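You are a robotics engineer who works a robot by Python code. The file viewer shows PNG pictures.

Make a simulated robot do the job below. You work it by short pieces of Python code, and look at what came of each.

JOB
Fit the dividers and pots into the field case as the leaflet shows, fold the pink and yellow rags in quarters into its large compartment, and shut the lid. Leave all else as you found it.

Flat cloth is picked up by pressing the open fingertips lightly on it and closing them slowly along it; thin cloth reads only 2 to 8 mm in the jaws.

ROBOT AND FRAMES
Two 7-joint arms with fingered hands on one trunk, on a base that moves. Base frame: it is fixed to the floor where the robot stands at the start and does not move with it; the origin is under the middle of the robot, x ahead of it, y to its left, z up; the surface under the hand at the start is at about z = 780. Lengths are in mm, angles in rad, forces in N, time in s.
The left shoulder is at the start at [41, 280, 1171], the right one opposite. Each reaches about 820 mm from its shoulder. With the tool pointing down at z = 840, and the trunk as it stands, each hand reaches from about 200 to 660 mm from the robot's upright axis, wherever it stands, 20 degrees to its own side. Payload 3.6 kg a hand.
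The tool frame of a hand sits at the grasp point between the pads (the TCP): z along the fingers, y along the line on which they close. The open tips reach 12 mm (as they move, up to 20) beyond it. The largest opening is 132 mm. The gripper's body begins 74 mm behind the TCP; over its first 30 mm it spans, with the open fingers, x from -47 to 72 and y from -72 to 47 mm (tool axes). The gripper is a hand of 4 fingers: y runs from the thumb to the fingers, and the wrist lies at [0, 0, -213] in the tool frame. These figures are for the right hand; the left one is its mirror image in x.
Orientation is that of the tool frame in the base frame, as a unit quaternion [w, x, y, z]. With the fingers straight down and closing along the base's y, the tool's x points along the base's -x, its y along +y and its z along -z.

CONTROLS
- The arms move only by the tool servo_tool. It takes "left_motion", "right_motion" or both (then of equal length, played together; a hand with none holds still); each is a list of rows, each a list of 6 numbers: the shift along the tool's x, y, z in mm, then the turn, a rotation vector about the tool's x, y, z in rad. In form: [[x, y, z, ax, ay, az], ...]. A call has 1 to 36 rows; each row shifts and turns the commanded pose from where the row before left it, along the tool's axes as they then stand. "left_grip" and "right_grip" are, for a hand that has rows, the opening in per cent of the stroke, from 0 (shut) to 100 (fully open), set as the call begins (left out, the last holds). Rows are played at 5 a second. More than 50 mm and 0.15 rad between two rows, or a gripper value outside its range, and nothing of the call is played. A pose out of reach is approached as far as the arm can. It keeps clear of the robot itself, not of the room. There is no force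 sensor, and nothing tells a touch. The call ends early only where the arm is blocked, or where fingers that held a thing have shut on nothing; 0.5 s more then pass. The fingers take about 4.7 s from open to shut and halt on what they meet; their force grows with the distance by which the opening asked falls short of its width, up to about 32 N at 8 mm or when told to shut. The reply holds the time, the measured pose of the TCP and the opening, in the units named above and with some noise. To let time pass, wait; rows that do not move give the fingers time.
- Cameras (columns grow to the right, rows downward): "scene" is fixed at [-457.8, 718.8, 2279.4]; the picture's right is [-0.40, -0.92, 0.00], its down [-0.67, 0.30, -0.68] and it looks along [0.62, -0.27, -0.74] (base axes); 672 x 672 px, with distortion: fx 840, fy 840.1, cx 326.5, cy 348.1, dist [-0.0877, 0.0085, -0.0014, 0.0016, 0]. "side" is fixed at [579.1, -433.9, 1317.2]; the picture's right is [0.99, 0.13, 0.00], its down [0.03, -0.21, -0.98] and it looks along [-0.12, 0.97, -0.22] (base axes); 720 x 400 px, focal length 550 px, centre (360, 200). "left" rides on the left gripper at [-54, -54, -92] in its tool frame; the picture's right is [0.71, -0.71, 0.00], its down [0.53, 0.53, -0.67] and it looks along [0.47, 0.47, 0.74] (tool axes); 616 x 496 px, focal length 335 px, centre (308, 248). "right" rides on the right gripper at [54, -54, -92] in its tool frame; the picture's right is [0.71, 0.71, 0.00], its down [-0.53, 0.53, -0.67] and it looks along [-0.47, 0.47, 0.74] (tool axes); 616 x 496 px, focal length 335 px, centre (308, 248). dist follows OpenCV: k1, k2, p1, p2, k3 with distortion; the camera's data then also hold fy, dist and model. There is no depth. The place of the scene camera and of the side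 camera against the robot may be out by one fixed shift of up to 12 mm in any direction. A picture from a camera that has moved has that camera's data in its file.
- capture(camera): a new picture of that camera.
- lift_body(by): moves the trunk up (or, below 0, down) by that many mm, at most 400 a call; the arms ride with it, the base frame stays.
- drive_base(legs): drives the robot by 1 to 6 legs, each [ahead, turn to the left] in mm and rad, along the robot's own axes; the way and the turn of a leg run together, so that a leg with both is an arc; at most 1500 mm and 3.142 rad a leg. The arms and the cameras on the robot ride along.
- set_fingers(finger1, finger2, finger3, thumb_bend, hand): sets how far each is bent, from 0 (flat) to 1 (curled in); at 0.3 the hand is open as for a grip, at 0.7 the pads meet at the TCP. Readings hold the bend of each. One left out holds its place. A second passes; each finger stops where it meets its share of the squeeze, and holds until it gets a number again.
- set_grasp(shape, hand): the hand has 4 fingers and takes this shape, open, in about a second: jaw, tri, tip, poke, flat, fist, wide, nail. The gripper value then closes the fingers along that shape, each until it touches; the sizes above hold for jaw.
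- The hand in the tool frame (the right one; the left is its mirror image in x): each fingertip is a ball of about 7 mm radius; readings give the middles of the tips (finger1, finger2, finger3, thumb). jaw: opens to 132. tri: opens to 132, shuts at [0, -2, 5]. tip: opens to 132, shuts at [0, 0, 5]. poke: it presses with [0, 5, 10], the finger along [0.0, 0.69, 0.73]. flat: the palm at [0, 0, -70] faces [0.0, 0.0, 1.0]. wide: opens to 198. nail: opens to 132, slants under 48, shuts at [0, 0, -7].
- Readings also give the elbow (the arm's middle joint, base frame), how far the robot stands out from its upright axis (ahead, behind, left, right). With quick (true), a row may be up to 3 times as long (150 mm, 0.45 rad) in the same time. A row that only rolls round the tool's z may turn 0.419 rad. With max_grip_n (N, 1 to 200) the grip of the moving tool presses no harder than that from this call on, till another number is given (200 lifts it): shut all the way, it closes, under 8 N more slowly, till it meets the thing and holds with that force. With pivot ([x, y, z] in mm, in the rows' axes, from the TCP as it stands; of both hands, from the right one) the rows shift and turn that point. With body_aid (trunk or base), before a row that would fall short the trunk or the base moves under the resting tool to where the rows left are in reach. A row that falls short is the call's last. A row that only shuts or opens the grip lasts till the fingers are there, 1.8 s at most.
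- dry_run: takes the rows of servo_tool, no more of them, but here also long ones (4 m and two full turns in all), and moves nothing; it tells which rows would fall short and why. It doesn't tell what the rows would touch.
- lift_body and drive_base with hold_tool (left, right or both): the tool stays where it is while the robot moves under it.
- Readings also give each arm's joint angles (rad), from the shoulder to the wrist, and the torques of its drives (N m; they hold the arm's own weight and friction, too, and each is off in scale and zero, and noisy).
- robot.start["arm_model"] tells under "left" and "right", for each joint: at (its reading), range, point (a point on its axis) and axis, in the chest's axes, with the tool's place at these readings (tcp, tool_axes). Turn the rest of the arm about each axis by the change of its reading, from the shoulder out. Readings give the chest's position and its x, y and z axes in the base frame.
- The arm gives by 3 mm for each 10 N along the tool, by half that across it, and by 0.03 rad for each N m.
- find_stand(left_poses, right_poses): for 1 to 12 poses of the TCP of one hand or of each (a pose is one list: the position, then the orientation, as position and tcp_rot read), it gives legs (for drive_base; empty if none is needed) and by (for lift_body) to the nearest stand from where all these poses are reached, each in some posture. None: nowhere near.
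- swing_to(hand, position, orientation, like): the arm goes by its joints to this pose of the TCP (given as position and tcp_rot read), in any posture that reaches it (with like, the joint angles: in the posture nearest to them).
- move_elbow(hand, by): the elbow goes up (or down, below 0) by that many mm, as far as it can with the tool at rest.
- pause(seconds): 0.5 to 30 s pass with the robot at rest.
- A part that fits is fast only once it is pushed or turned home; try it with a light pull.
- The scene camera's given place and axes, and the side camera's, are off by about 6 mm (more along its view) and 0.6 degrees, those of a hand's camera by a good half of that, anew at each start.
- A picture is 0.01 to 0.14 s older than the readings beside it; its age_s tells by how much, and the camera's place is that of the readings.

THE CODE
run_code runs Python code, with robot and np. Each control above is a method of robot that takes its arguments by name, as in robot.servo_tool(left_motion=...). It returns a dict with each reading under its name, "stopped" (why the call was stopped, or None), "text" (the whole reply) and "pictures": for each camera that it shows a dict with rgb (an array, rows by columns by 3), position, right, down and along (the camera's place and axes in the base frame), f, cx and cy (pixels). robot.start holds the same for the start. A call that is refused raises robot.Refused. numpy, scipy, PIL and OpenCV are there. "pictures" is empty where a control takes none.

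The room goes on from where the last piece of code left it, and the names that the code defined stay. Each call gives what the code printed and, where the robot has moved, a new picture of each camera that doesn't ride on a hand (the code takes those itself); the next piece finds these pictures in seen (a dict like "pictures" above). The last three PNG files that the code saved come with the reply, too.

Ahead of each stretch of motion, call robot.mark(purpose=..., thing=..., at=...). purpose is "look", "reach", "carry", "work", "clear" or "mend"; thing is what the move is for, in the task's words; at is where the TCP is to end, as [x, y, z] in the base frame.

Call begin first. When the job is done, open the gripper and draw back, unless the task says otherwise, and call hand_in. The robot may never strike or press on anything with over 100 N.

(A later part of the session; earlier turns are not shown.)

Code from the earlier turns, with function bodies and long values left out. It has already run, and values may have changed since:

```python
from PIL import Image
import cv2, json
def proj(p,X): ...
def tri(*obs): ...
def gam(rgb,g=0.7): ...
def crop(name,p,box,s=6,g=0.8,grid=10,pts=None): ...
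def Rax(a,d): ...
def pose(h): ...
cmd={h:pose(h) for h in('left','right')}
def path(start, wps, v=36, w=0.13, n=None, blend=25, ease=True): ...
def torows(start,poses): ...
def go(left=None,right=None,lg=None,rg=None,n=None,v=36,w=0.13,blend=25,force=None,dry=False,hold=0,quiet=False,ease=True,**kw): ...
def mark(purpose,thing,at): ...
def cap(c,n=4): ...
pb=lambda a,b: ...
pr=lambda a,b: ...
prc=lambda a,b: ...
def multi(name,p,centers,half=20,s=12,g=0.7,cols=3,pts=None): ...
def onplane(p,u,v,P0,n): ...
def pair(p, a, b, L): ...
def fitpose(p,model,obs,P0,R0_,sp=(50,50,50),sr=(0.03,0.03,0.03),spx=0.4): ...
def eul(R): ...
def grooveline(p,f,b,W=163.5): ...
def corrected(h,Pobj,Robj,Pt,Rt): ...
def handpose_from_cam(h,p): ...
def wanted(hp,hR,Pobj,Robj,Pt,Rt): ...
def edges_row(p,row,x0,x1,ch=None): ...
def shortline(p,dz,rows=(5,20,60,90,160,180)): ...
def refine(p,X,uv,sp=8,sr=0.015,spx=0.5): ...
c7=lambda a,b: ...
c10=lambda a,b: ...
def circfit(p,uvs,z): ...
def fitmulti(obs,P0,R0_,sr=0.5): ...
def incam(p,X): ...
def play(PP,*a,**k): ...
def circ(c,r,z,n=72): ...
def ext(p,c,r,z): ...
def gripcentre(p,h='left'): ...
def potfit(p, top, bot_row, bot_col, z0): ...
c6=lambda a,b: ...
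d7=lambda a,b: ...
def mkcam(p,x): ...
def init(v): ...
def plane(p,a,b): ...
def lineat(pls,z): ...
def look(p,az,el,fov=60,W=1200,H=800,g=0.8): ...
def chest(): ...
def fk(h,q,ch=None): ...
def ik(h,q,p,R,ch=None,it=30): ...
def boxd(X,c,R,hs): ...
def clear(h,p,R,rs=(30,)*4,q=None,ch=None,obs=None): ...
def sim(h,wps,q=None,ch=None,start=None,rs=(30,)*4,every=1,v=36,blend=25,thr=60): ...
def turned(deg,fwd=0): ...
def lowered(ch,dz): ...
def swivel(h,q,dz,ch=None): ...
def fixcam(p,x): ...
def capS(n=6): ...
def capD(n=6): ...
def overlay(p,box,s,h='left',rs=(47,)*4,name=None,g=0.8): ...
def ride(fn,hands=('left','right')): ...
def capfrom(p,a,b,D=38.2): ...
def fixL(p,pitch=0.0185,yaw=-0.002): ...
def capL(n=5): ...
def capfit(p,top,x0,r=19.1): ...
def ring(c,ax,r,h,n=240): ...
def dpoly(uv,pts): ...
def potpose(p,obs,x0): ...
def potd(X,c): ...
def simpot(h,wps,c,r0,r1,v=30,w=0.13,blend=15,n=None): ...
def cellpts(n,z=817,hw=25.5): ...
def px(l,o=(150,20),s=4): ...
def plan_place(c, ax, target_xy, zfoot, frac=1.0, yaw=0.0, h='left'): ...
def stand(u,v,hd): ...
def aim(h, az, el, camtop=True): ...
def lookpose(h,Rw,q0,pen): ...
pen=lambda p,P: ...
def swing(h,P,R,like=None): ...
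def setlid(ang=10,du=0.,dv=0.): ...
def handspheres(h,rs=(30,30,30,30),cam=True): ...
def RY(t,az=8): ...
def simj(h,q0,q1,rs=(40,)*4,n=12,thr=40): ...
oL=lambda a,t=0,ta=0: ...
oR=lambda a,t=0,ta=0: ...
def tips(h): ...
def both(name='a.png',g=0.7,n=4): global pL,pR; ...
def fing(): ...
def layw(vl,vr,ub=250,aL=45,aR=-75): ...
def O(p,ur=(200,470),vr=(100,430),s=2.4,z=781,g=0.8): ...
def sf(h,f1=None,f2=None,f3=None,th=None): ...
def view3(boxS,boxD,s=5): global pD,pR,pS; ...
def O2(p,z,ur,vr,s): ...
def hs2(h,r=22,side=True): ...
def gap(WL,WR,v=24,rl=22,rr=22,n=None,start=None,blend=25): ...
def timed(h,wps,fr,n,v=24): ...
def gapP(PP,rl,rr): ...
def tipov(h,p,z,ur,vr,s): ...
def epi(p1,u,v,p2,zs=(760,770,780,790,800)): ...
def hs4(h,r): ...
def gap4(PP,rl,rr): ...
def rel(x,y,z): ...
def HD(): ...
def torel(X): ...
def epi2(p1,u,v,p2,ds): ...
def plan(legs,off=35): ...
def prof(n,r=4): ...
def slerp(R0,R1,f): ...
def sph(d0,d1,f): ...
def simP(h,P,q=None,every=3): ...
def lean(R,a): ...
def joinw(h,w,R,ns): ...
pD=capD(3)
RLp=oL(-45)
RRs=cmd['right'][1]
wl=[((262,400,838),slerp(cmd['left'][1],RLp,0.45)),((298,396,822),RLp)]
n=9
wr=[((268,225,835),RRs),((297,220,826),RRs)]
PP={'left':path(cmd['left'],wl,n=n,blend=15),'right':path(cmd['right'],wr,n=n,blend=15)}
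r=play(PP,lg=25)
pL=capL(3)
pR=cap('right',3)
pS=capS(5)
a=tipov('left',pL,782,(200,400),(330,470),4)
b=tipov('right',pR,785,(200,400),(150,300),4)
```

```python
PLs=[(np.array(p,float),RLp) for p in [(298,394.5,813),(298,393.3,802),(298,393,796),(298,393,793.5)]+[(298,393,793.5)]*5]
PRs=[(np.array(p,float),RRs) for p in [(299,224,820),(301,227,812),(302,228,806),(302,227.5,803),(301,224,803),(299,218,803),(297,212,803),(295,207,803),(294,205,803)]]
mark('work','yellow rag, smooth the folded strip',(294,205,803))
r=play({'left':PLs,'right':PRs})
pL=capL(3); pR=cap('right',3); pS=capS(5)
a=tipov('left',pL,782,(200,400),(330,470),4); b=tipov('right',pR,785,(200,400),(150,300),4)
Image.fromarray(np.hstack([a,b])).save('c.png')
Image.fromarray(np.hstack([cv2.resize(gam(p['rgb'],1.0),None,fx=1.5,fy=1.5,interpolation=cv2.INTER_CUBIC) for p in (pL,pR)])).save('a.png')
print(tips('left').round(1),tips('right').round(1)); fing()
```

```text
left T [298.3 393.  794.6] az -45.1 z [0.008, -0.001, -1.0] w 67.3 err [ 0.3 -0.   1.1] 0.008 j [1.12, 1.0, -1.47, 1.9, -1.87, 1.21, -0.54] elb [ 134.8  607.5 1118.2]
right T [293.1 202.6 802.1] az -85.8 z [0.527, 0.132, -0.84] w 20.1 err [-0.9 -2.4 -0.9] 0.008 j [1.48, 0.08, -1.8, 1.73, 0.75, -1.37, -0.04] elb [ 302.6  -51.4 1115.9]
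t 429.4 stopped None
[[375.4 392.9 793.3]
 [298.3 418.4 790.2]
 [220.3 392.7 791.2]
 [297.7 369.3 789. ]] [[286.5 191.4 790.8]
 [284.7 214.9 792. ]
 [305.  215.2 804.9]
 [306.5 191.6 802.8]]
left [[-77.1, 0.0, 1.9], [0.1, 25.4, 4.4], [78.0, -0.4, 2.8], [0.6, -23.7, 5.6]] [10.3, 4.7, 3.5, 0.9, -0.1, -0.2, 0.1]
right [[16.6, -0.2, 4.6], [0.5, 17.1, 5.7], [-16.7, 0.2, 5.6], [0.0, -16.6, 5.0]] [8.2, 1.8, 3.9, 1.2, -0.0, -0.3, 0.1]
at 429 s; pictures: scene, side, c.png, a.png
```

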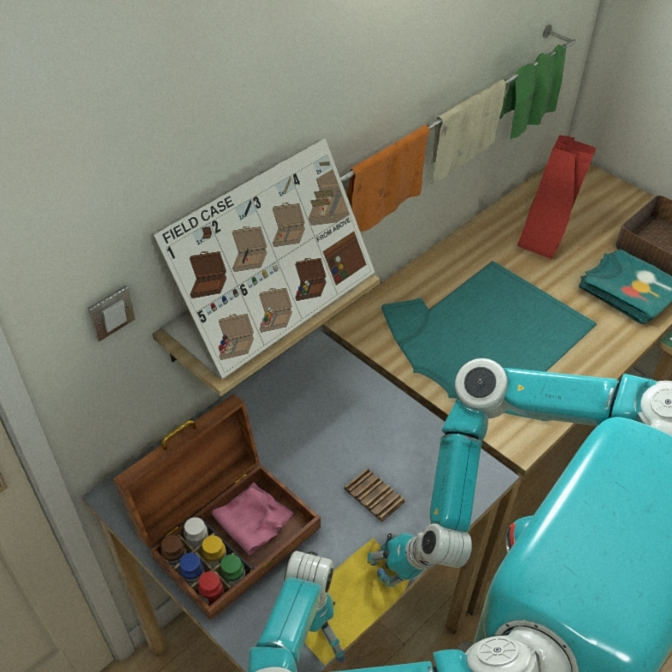

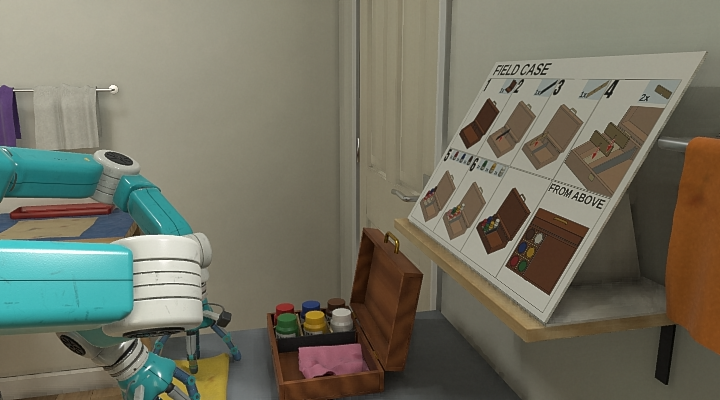

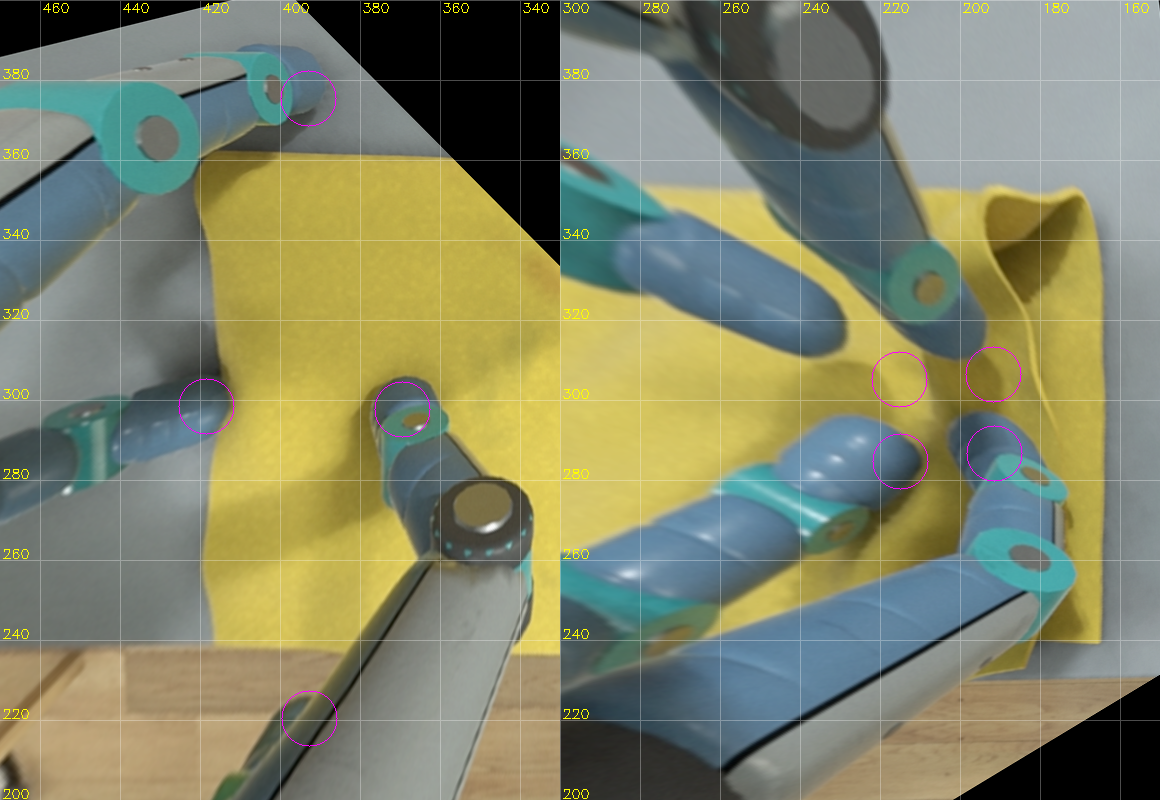

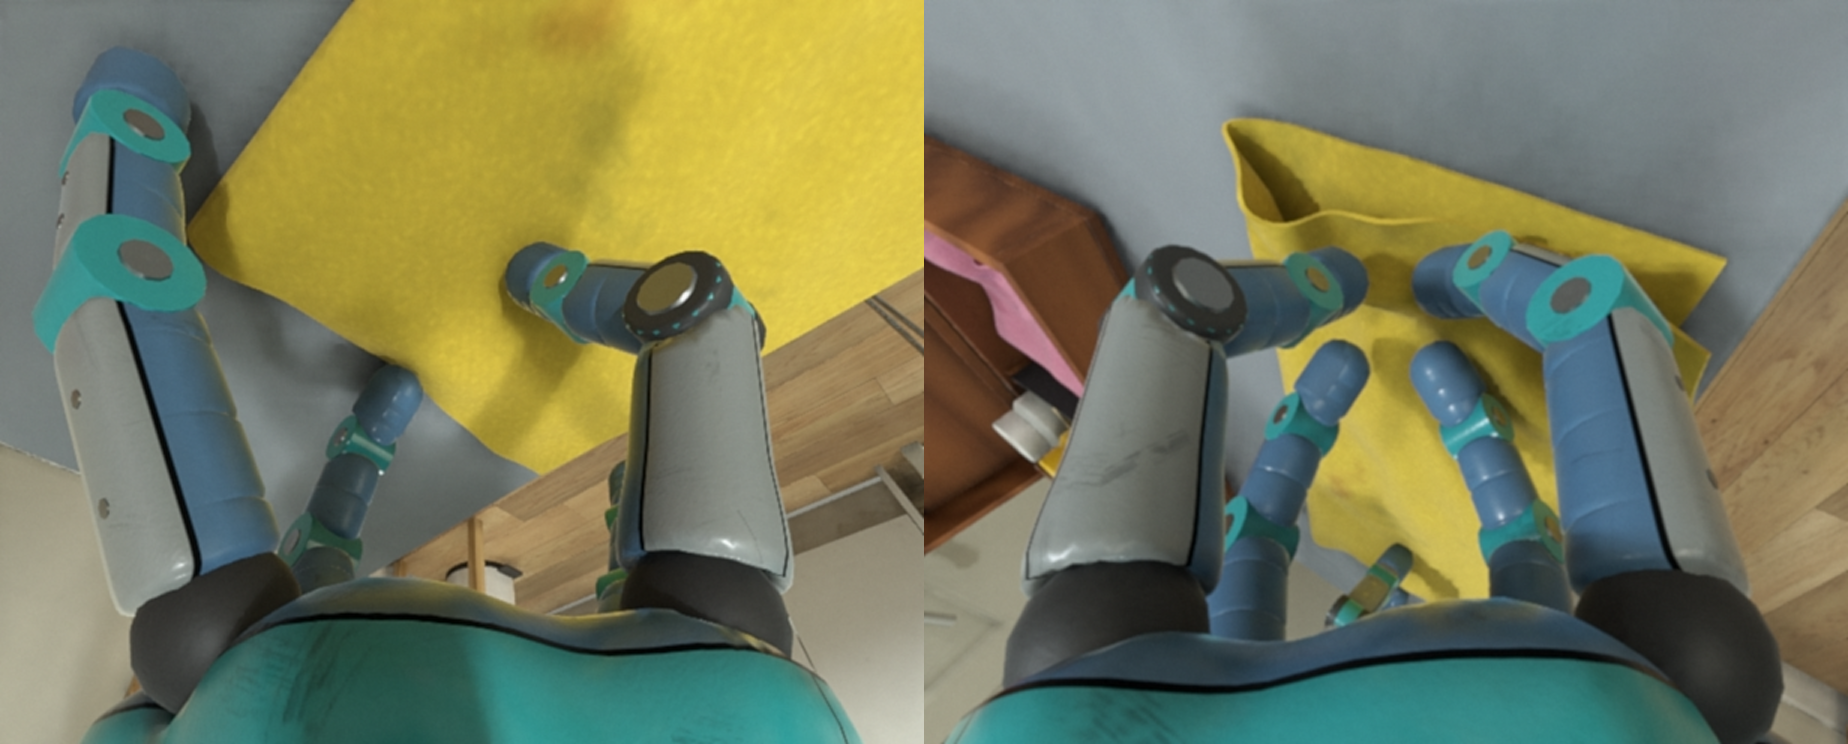

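```python
drv=105; hd=np.radians(8.5); dT=np.array([np.cos(hd),np.sin(hd),0])*drv
for p,R in [((290,80,910),oR(-80,35,45)),((280,60,900),oR(-90,32,30)),((290,90,930),oR(-100,35,50))]:
    P=path(cmd['right'],[((293,199,803),RRs),((285,180,835),RRs),(p,R)])
    q=simP('right',P,every=20)
    J=fk('right',q,None)[2]
    print('  side px',proj(pD,np.vstack([J[3],J[5],p])+dT).round().tolist(),'dist',np.linalg.norm(J[3]+dT-pD['position']).round())
    cam=dict(pR); Rn=R@pose('right')[1].T
    cam['position']=np.array(p)+dT+Rn@(pR['position']-pose('right')[0])
    for k in('right','down','along'): cam[k]=Rn@np.array(pR[k])
    print('  right px',proj(cam,np.array([[470,250,800],[600,250,800],[470,380,800],[600,380,800],[535,300,860.]])).round().tolist())
print(proj(pD,np.array([[457,237,821],[618,237,821],[457,400,821],[618,400,821.]])).round())
```

```text
r 0 [291. 194. 812.] elb [ 307.  -59. 1122.] [1.49, 0.11, -1.79, 1.78, 0.75, -1.39, -0.03] e0.000 {'table': (18, 'hand0')}
r 5 [290.  80. 910.] elb [ 330. -237. 1204.] [1.57, 0.75, -1.78, 2.42, 0.6, -1.15, -0.08] e0.000 {}
  side px [[297.0, 243.0], [165.0, 294.0], [248.0, 383.0]] dist 406.0
  right px [[281.0, 180.0], [167.0, 123.0], [282.0, 239.0], [197.0, 196.0], [197.0, 223.0]]
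r 0 [291. 195. 810.] elb [ 306.  -59. 1121.] [1.49, 0.11, -1.79, 1.78, 0.75, -1.38, -0.03] e0.000 {'table': (16, 'hand0')}
r 6 [280.  60. 900.] elb [ 334. -216. 1192.] [1.55, 0.67, -1.76, 2.44, 0.67, -1.36, 0.08] e0.000 {}
  side px [[300.0, 251.0], [147.0, 295.0], [241.0, 398.0]] dist 431.0
  right px [[290.0, 230.0], [189.0, 191.0], [301.0, 287.0], [222.0, 252.0], [218.0, 276.0]]
r 0 [291. 194. 812.] elb [ 307.  -60. 1122.] [1.5, 0.11, -1.79, 1.79, 0.75, -1.39, -0.03] e0.000 {'table': (18, 'hand0')}
r 5 [290.  90. 930.] elb [ 327. -257. 1185.] [1.48, 0.79, -1.6, 2.42, 0.7, -1.16, 0.13] e0.000 {}
  side px [[296.0, 278.0], [171.0, 276.0], [247.0, 366.0]] dist 394.0
  right px [[311.0, 153.0], [196.0, 140.0], [335.0, 214.0], [247.0, 199.0], [250.0, 222.0]]
[[286. 382.]
 [378. 370.]
 [278. 338.]
 [358. 330.]]
at 429 s; pictures: none, as the robot has not moved
```

```python
Rpark=oR(-102,35,47); ppark=np.array([298,92,922.])
PRs=[(np.array([293.5,201,803.]),RRs),(np.array([293,197,804.]),RRs)]
PRs+=path(PRs[-1],[((290,188,835),RRs),(ppark,Rpark)],v=32)
RLt=Rax([1,0,0],-1.5)@RLp
PLs=[(np.array([298,393,792.7]),slerp(RLp,RLt,0.5))]+[(np.array([298,393,792.0]),RLt)]*(len(PRs)-1)
PP={'left':PLs,'right':PRs}
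r=robot.dry_run(**{h+'_motion':torows(cmd[h],PP[h]) for h in PP}); print(r['text'])
if 'every row is in reach' in r['text']:
    mark('clear','yellow rag',ppark)
    r=play(PP,rg=55)
    print(tips('left').round(1)); fing()
    pS=capS(5); Image.fromarray(O(pS,(180,420),(120,440),4.0)).save('b.png')
    mark('work','yellow rag, pinch the end of the strip',(298,393,793))
    sf('left',None,0.78,None,0.78)
    both('a.png',g=1.0,n=1); print(tips('left').round(1))
```

```text
every row is in reach
left fingertips at the last pose, as now bent (base frame): [[219.0, 498.0, 790.0], [137.0, 495.0, 786.0], [73.0, 445.0, 788.0], [154.0, 449.0, 787.0]]
right fingertips at the last pose, as now bent (base frame): [[240.0, 178.0, 908.0], [235.0, 198.0, 920.0], [258.0, 200.0, 927.0], [263.0, 179.0, 916.0]]
left T [298.6 392.3 794. ] az -45.1 z [0.01, -0.024, -1.0] w 67.3 err [ 0.6 -0.7  2. ] 0.010 j [1.11, 1.01, -1.46, 1.9, -1.86, 1.19, -0.56] elb [ 131.6  610.8 1117. ]
right T [296.3  89.6 922.3] az -96.8 z [0.393, 0.412, -0.822] w 72.2 err [-1.7 -2.4  0.3] 0.009 j [1.48, 0.77, -1.61, 2.4, 0.7, -1.2, 0.16] elb [ 328.  -250.4 1180.8]
t 431.7 stopped None
[[375.7 392.2 792.9]
 [298.8 415.9 789.6]
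 [220.6 392.  790.4]
 [298.3 366.9 789.7]]
left [[-77.1, 0.0, 1.9], [-0.1, 23.7, 3.8], [78.0, -0.4, 2.8], [0.3, -25.3, 4.9]] [9.6, 4.8, 3.1, 1.1, -0.1, -0.0, 0.1]
right [[43.0, 0.0, 4.4], [0.3, 43.5, 4.9], [-43.3, -0.7, 4.9], [0.0, -42.6, 5.0]] [8.3, 2.0, 3.8, 1.0, -0.1, 0.2, 0.1]
left [0.25, 0.69, 0.25, 0.68] [[-77.1, 0.0, 1.9], [0.0, 9.9, 3.7], [78.0, -0.4, 2.8], [0.1, -4.2, 3.5]] 63.5 fingers None t 433.0
[[375.9 393.  791.8]
 [298.8 402.9 789.2]
 [220.8 392.8 789.7]
 [298.7 388.8 789.7]]
at 433 s; pictures: scene, side, b.png, a.png
```

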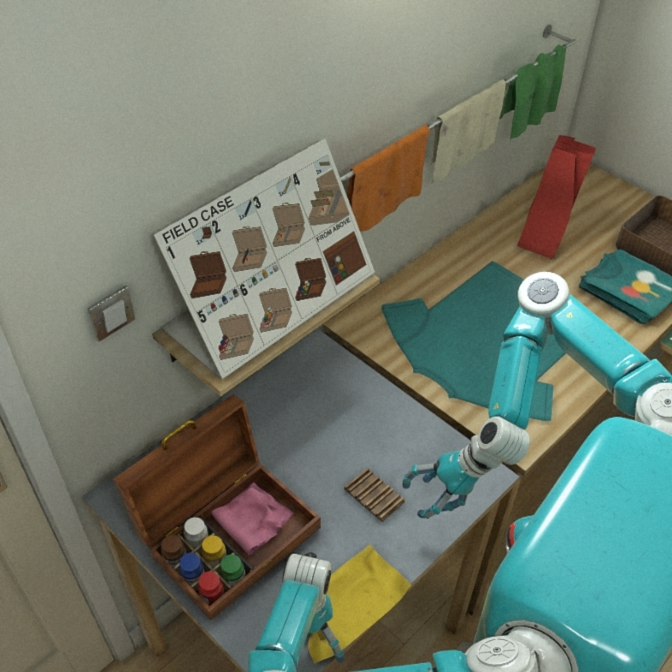

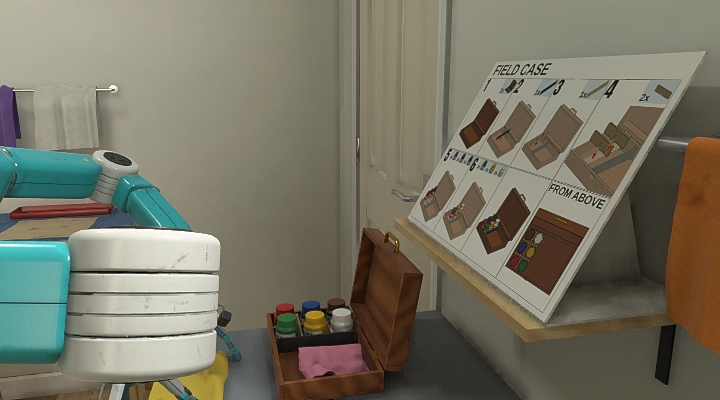

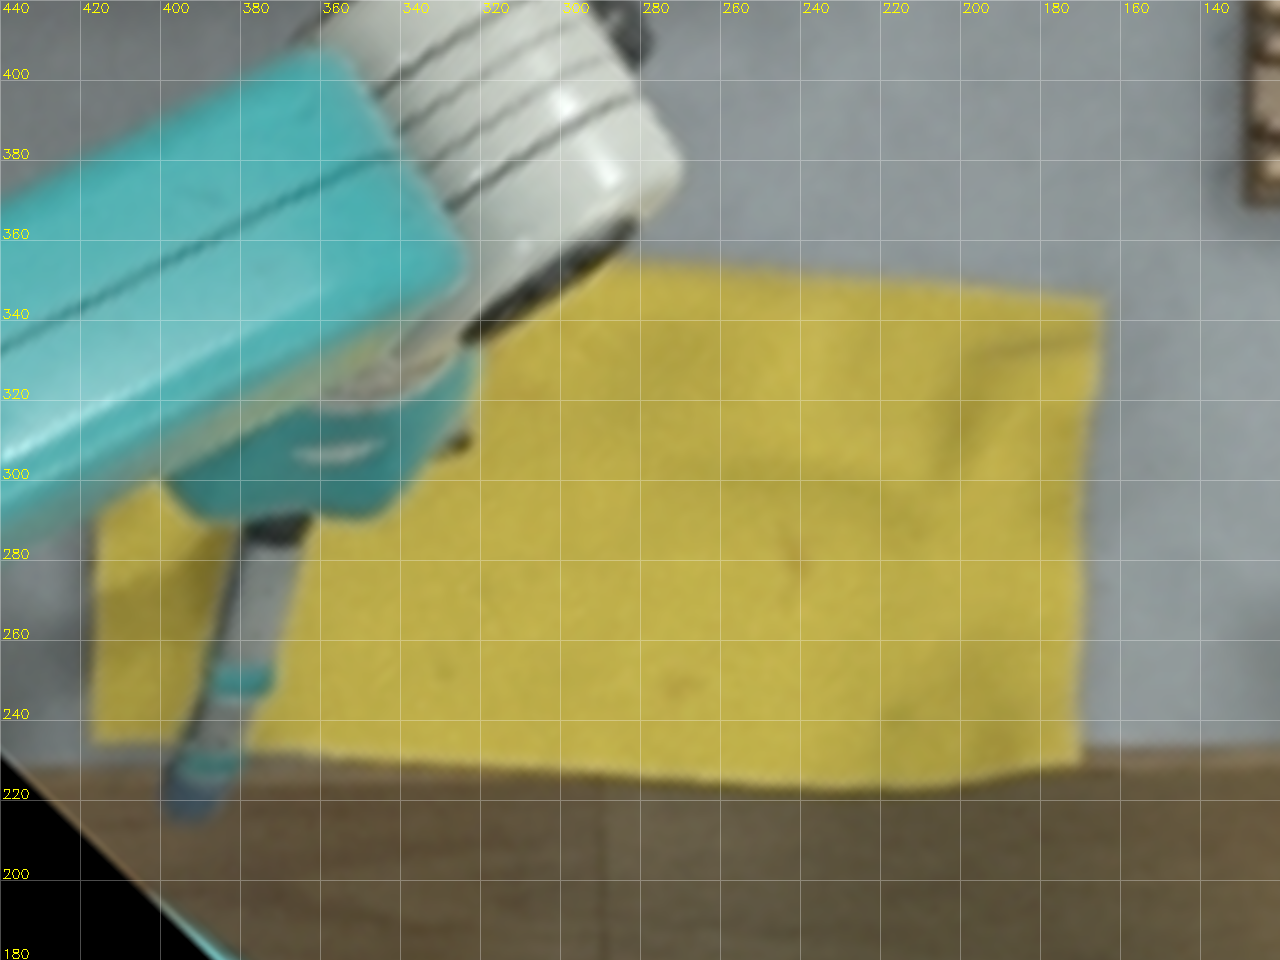

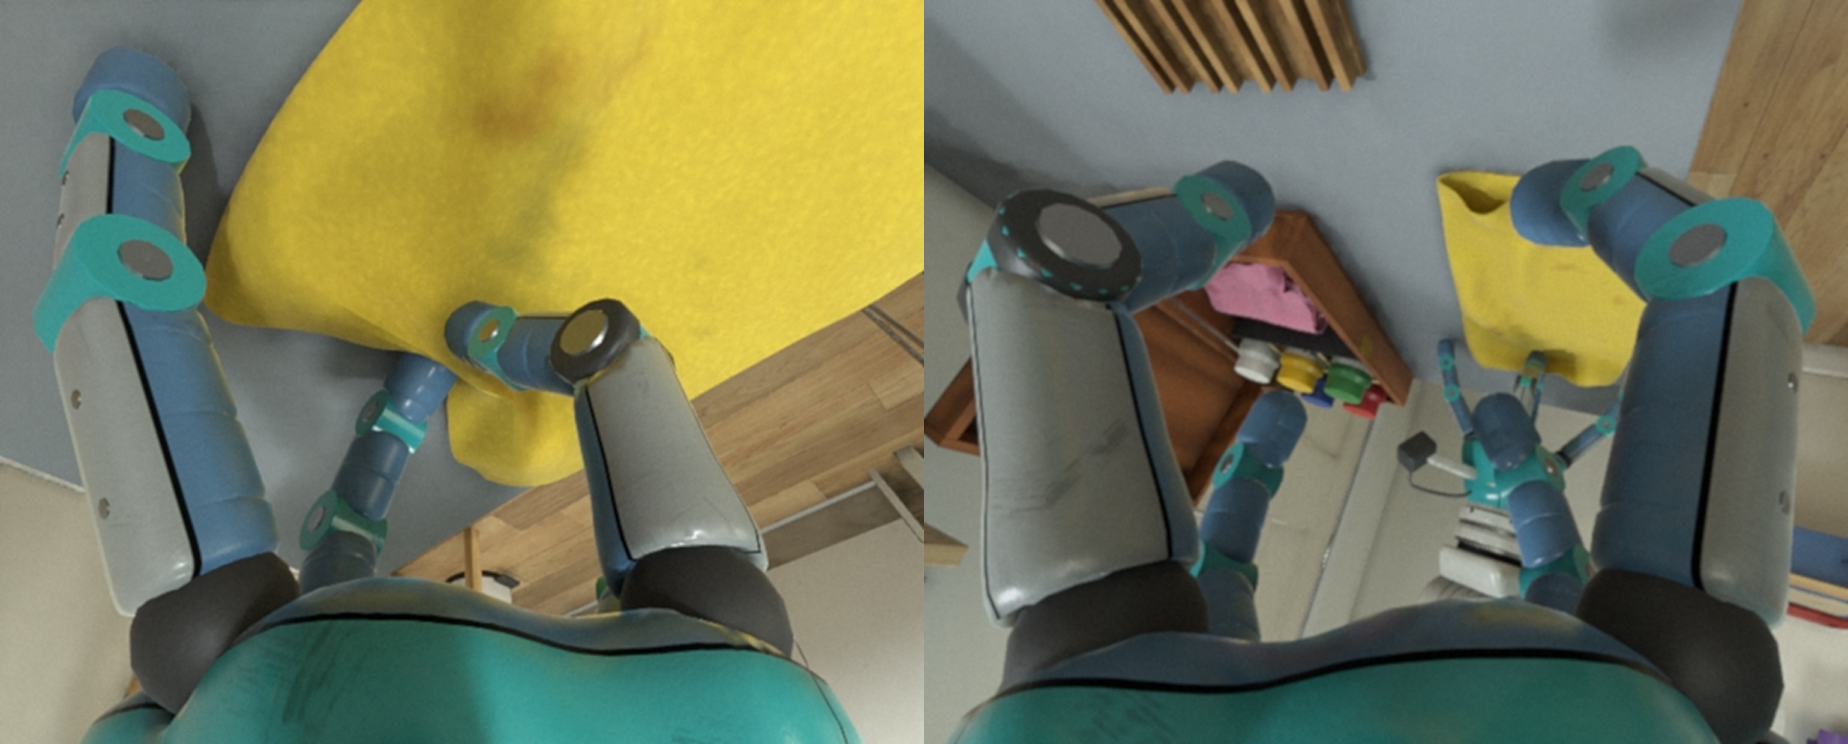

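```python
mark('carry','yellow rag',(537,195,1030))
r=go(left=[((298,392,806),RLp),((299,378,850),RLp)],v=14,blend=8)
pL=capL(2); pR=cap('right',2); pS=capS(3)
a=crop(None,pL,(120,140,440,380),3,1.0); b=crop(None,pR,(330,150,490,300),4.8,1.0)
Image.fromarray(np.hstack([a,b])).save('a.png'); crop('b.png',pS,(270,540,420,672),6,0.8); fing()
```

```text
left T [299.3 378.4 849.6] az -45.0 z [0.008, -0.003, -1.0] w 63.6 err [ 0.3  0.4 -0.4] 0.008 j [1.2, 1.03, -1.41, 1.99, -1.78, 1.3, -0.49] elb [ 139.7  609.  1144.1]
t 434.7 stopped None
left [[-77.1, 0.0, 1.9], [0.0, 9.9, 3.7], [78.0, -0.4, 2.8], [-0.1, -5.1, 2.1]] [10.7, 5.2, 4.3, 1.4, -0.0, -0.1, 0.1]
right [[43.0, 0.0, 4.4], [0.3, 43.5, 4.9], [-43.3, -0.7, 4.9], [0.0, -42.6, 5.0]] [8.2, 2.1, 4.0, 1.3, -0.2, 0.0, 0.1]
at 435 s; pictures: scene, side, a.png, b.png
```

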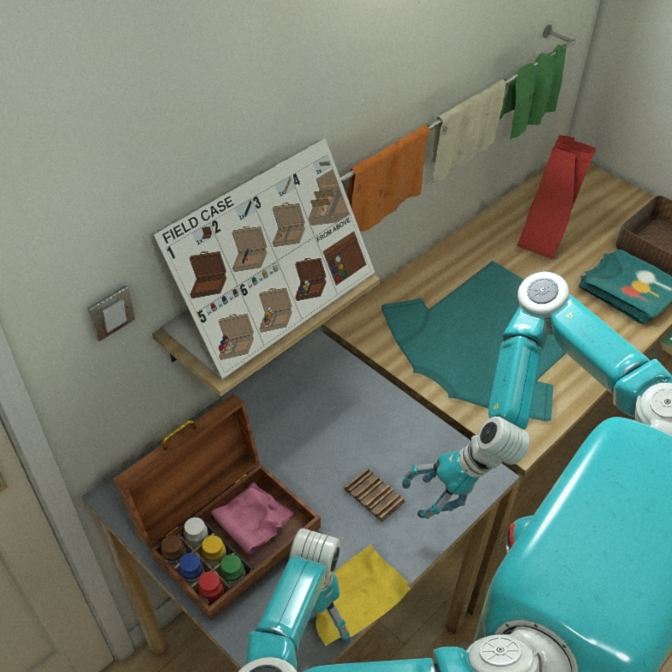

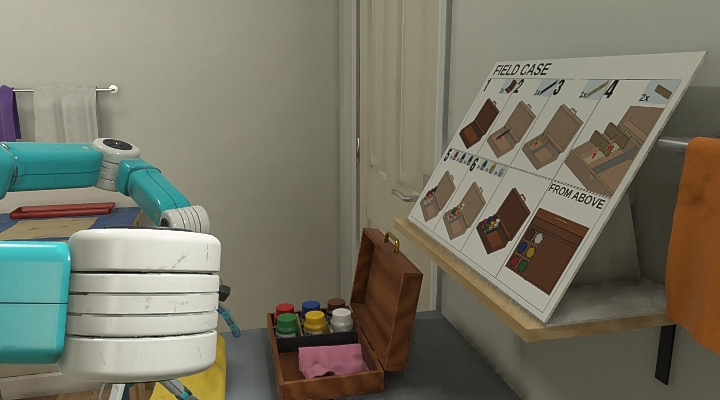

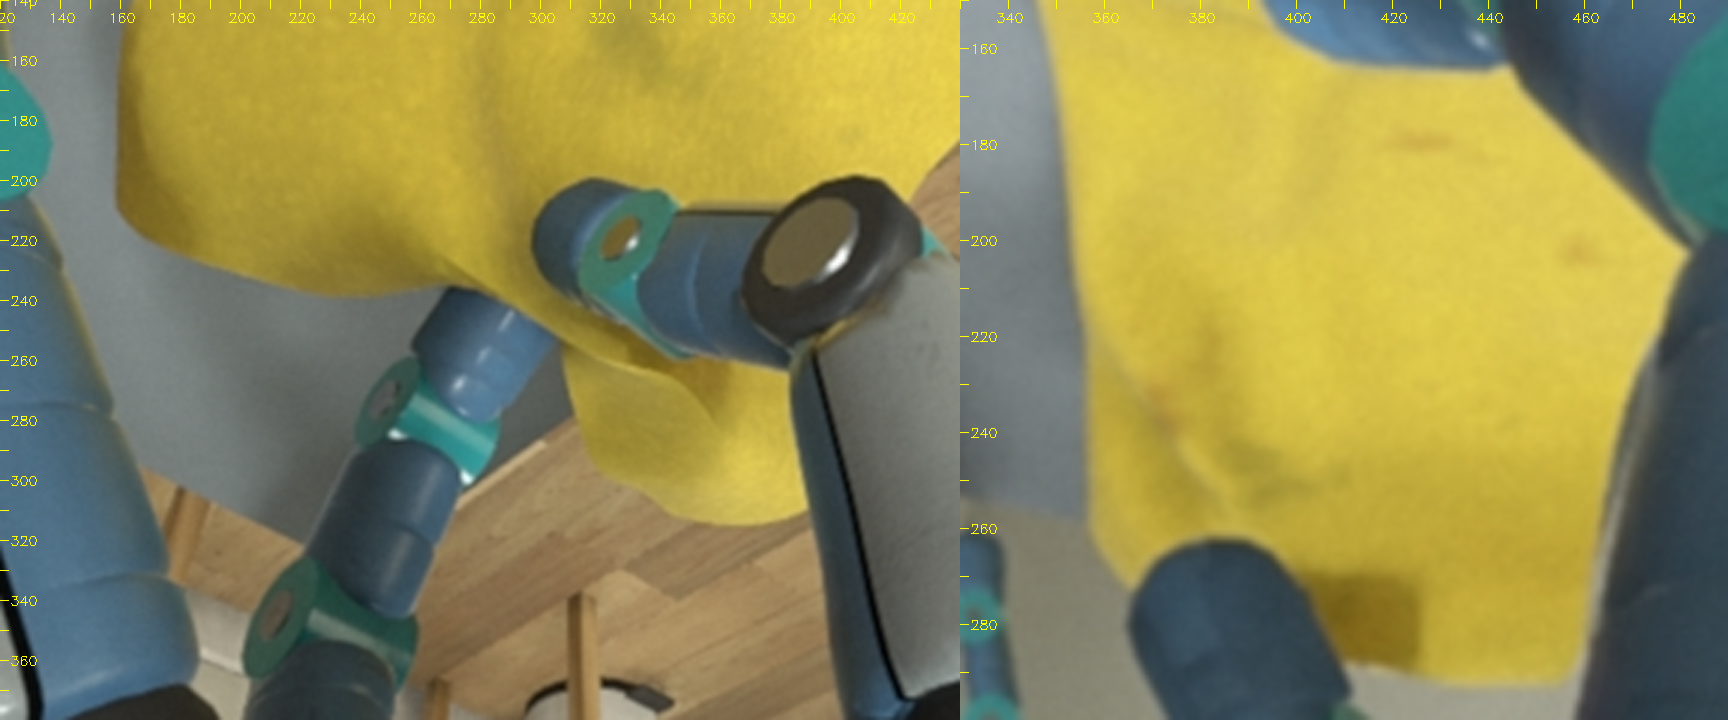

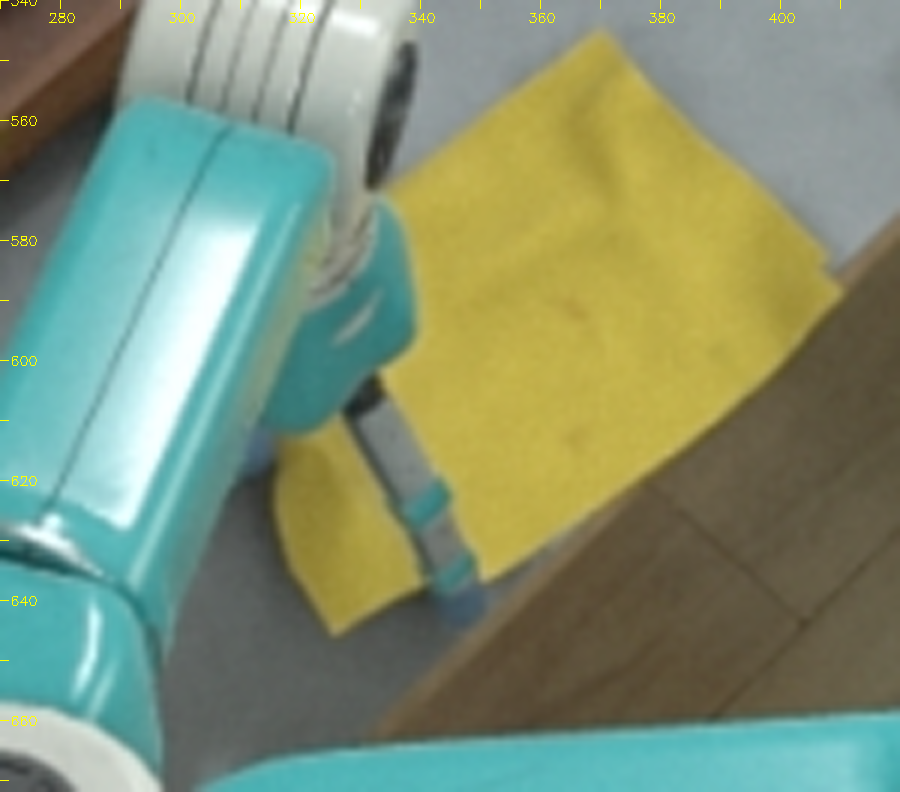

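```python
wl=[((302,315,945),RLp),((310,235,1030),RLp),((322,205,1076),RLp)]
P=path(cmd['left'],wl,v=30)
ql=simP('left',P,every=4); gap4({'left':P,'right':[cmd['right']]*len(P)},78,43)
r=robot.dry_run(left_motion=torows(cmd['left'],P)); print(r['text'])
if 'every row is in reach' in r['text']:
    r=play({'left':P})
    pL=capL(1); pR=cap('right',1); pS=capS(1); pD=capD(1)
    Image.fromarray(np.hstack([cv2.resize(gam(p['rgb'],0.9),None,fx=1.5,fy=1.5,interpolation=cv2.INTER_CUBIC) for p in (pL,pR)])).save('a.png')
    crop('b.png',pS,(310,430,450,620),5,0.8); fing()
```

```text
l 0 [299. 370. 862.] elb [ 146.  604. 1148.] [1.23, 1.02, -1.4, 1.99, -1.76, 1.33, -0.48] e0.000 {}
l 4 [303. 305. 956.] elb [ 183.  567. 1190.] [1.43, 0.91, -1.3, 2.02, -1.57, 1.49, -0.33] e0.000 {}
l 8 [ 313.  228. 1041.] elb [ 220.  501. 1235.] [1.63, 0.72, -1.21, 1.86, -1.4, 1.62, -0.23] e0.000 {}
l 10 [ 322.  205. 1076.] elb [ 226.  476. 1254.] [1.71, 0.65, -1.18, 1.76, -1.34, 1.67, -0.24] e0.000 {}
[161, 139, 119, 102, 86, 76, 70, 58, 57, 62, 65]
every row is in reach
left fingertips at the last pose, as now bent (base frame): [[304.0, 329.0, 1074.0], [227.0, 312.0, 1072.0], [157.0, 276.0, 1072.0], [232.0, 298.0, 1073.0]]
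left T [ 320.2  205.  1076. ] az -44.8 z [0.002, -0.0, -1.0] w 63.6 err [-1.8  0.  -0. ] 0.004 j [1.72, 0.66, -1.18, 1.77, -1.34, 1.66, -0.23] elb [ 225.6  476.7 1256.1]
t 437.3 stopped None
left [[-77.1, 0.0, 1.9], [0.0, 9.9, 3.7], [78.0, -0.4, 2.8], [-0.1, -5.1, 2.1]] [13.0, 4.0, 5.1, -0.9, 0.0, -0.0, 0.0]
right [[43.0, 0.0, 4.4], [0.3, 43.5, 4.9], [-43.3, -0.7, 4.9], [0.0, -42.6, 5.0]] [8.3, 2.3, 4.0, 1.3, -0.2, 0.1, 0.1]
at 438 s; pictures: scene, side, a.png, b.png
```

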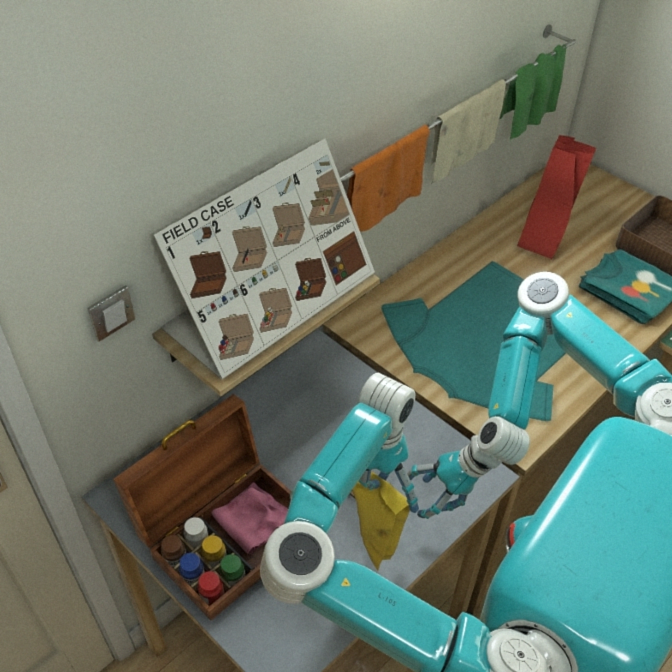

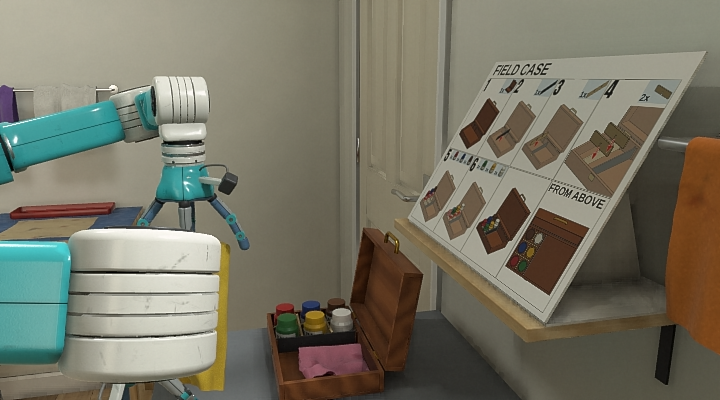

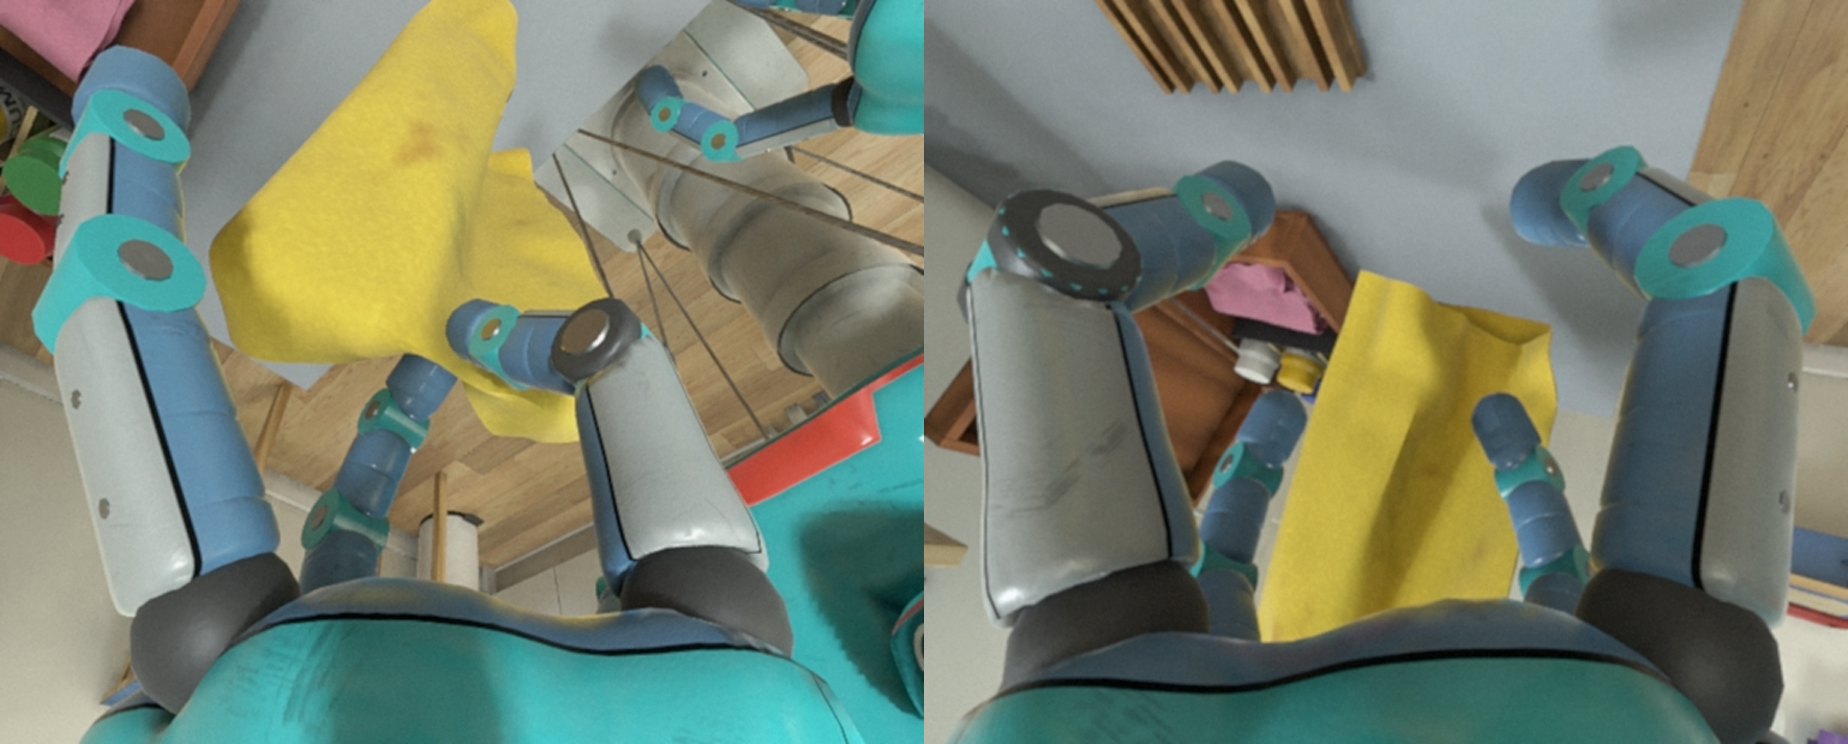

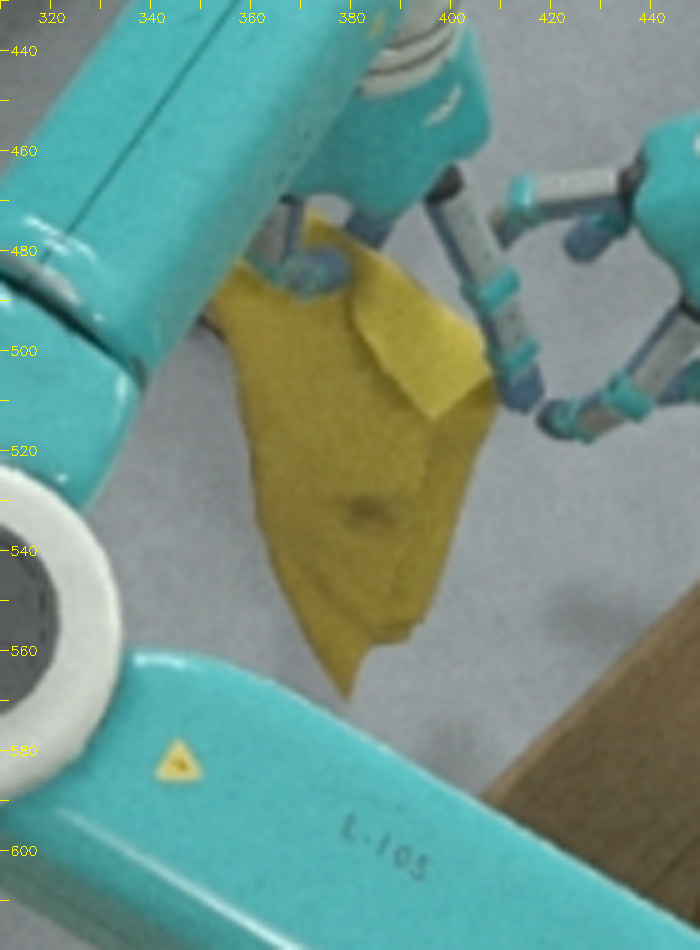

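```python
pL=capL(3); pR=cap('right',3); pS=capS(5); pD=capD(3)
crop('a.png',pL,(120,0,440,320),4,1.0)
crop('b.png',pS,(340,455,425,580),9,0.9)
crop('c.png',pR,(210,160,440,440),4,1.0)
print(proj(pS,tips('left')).round(1))
print('K4',tri((pS,379,570),(pR,417,217)),tri((pL,352,100),(pR,417,217)))
print('fold end',tri((pD,224,391),(pR,291,181)))
```

```text
[[349.4 451.7]
 [377.1 482. ]
 [415.  506.2]
 [383.1 476.4]]
K4 (array([277.2, 235.5, 836.6]), [2.1, 2.1]) (array([276.1, 192.7, 855.3]), [4.9, 4.9])
fold end (array([357.7, 173.3, 854.6]), [1.0, 1.0])
at 440 s; pictures: a.png, b.png, c.png
```

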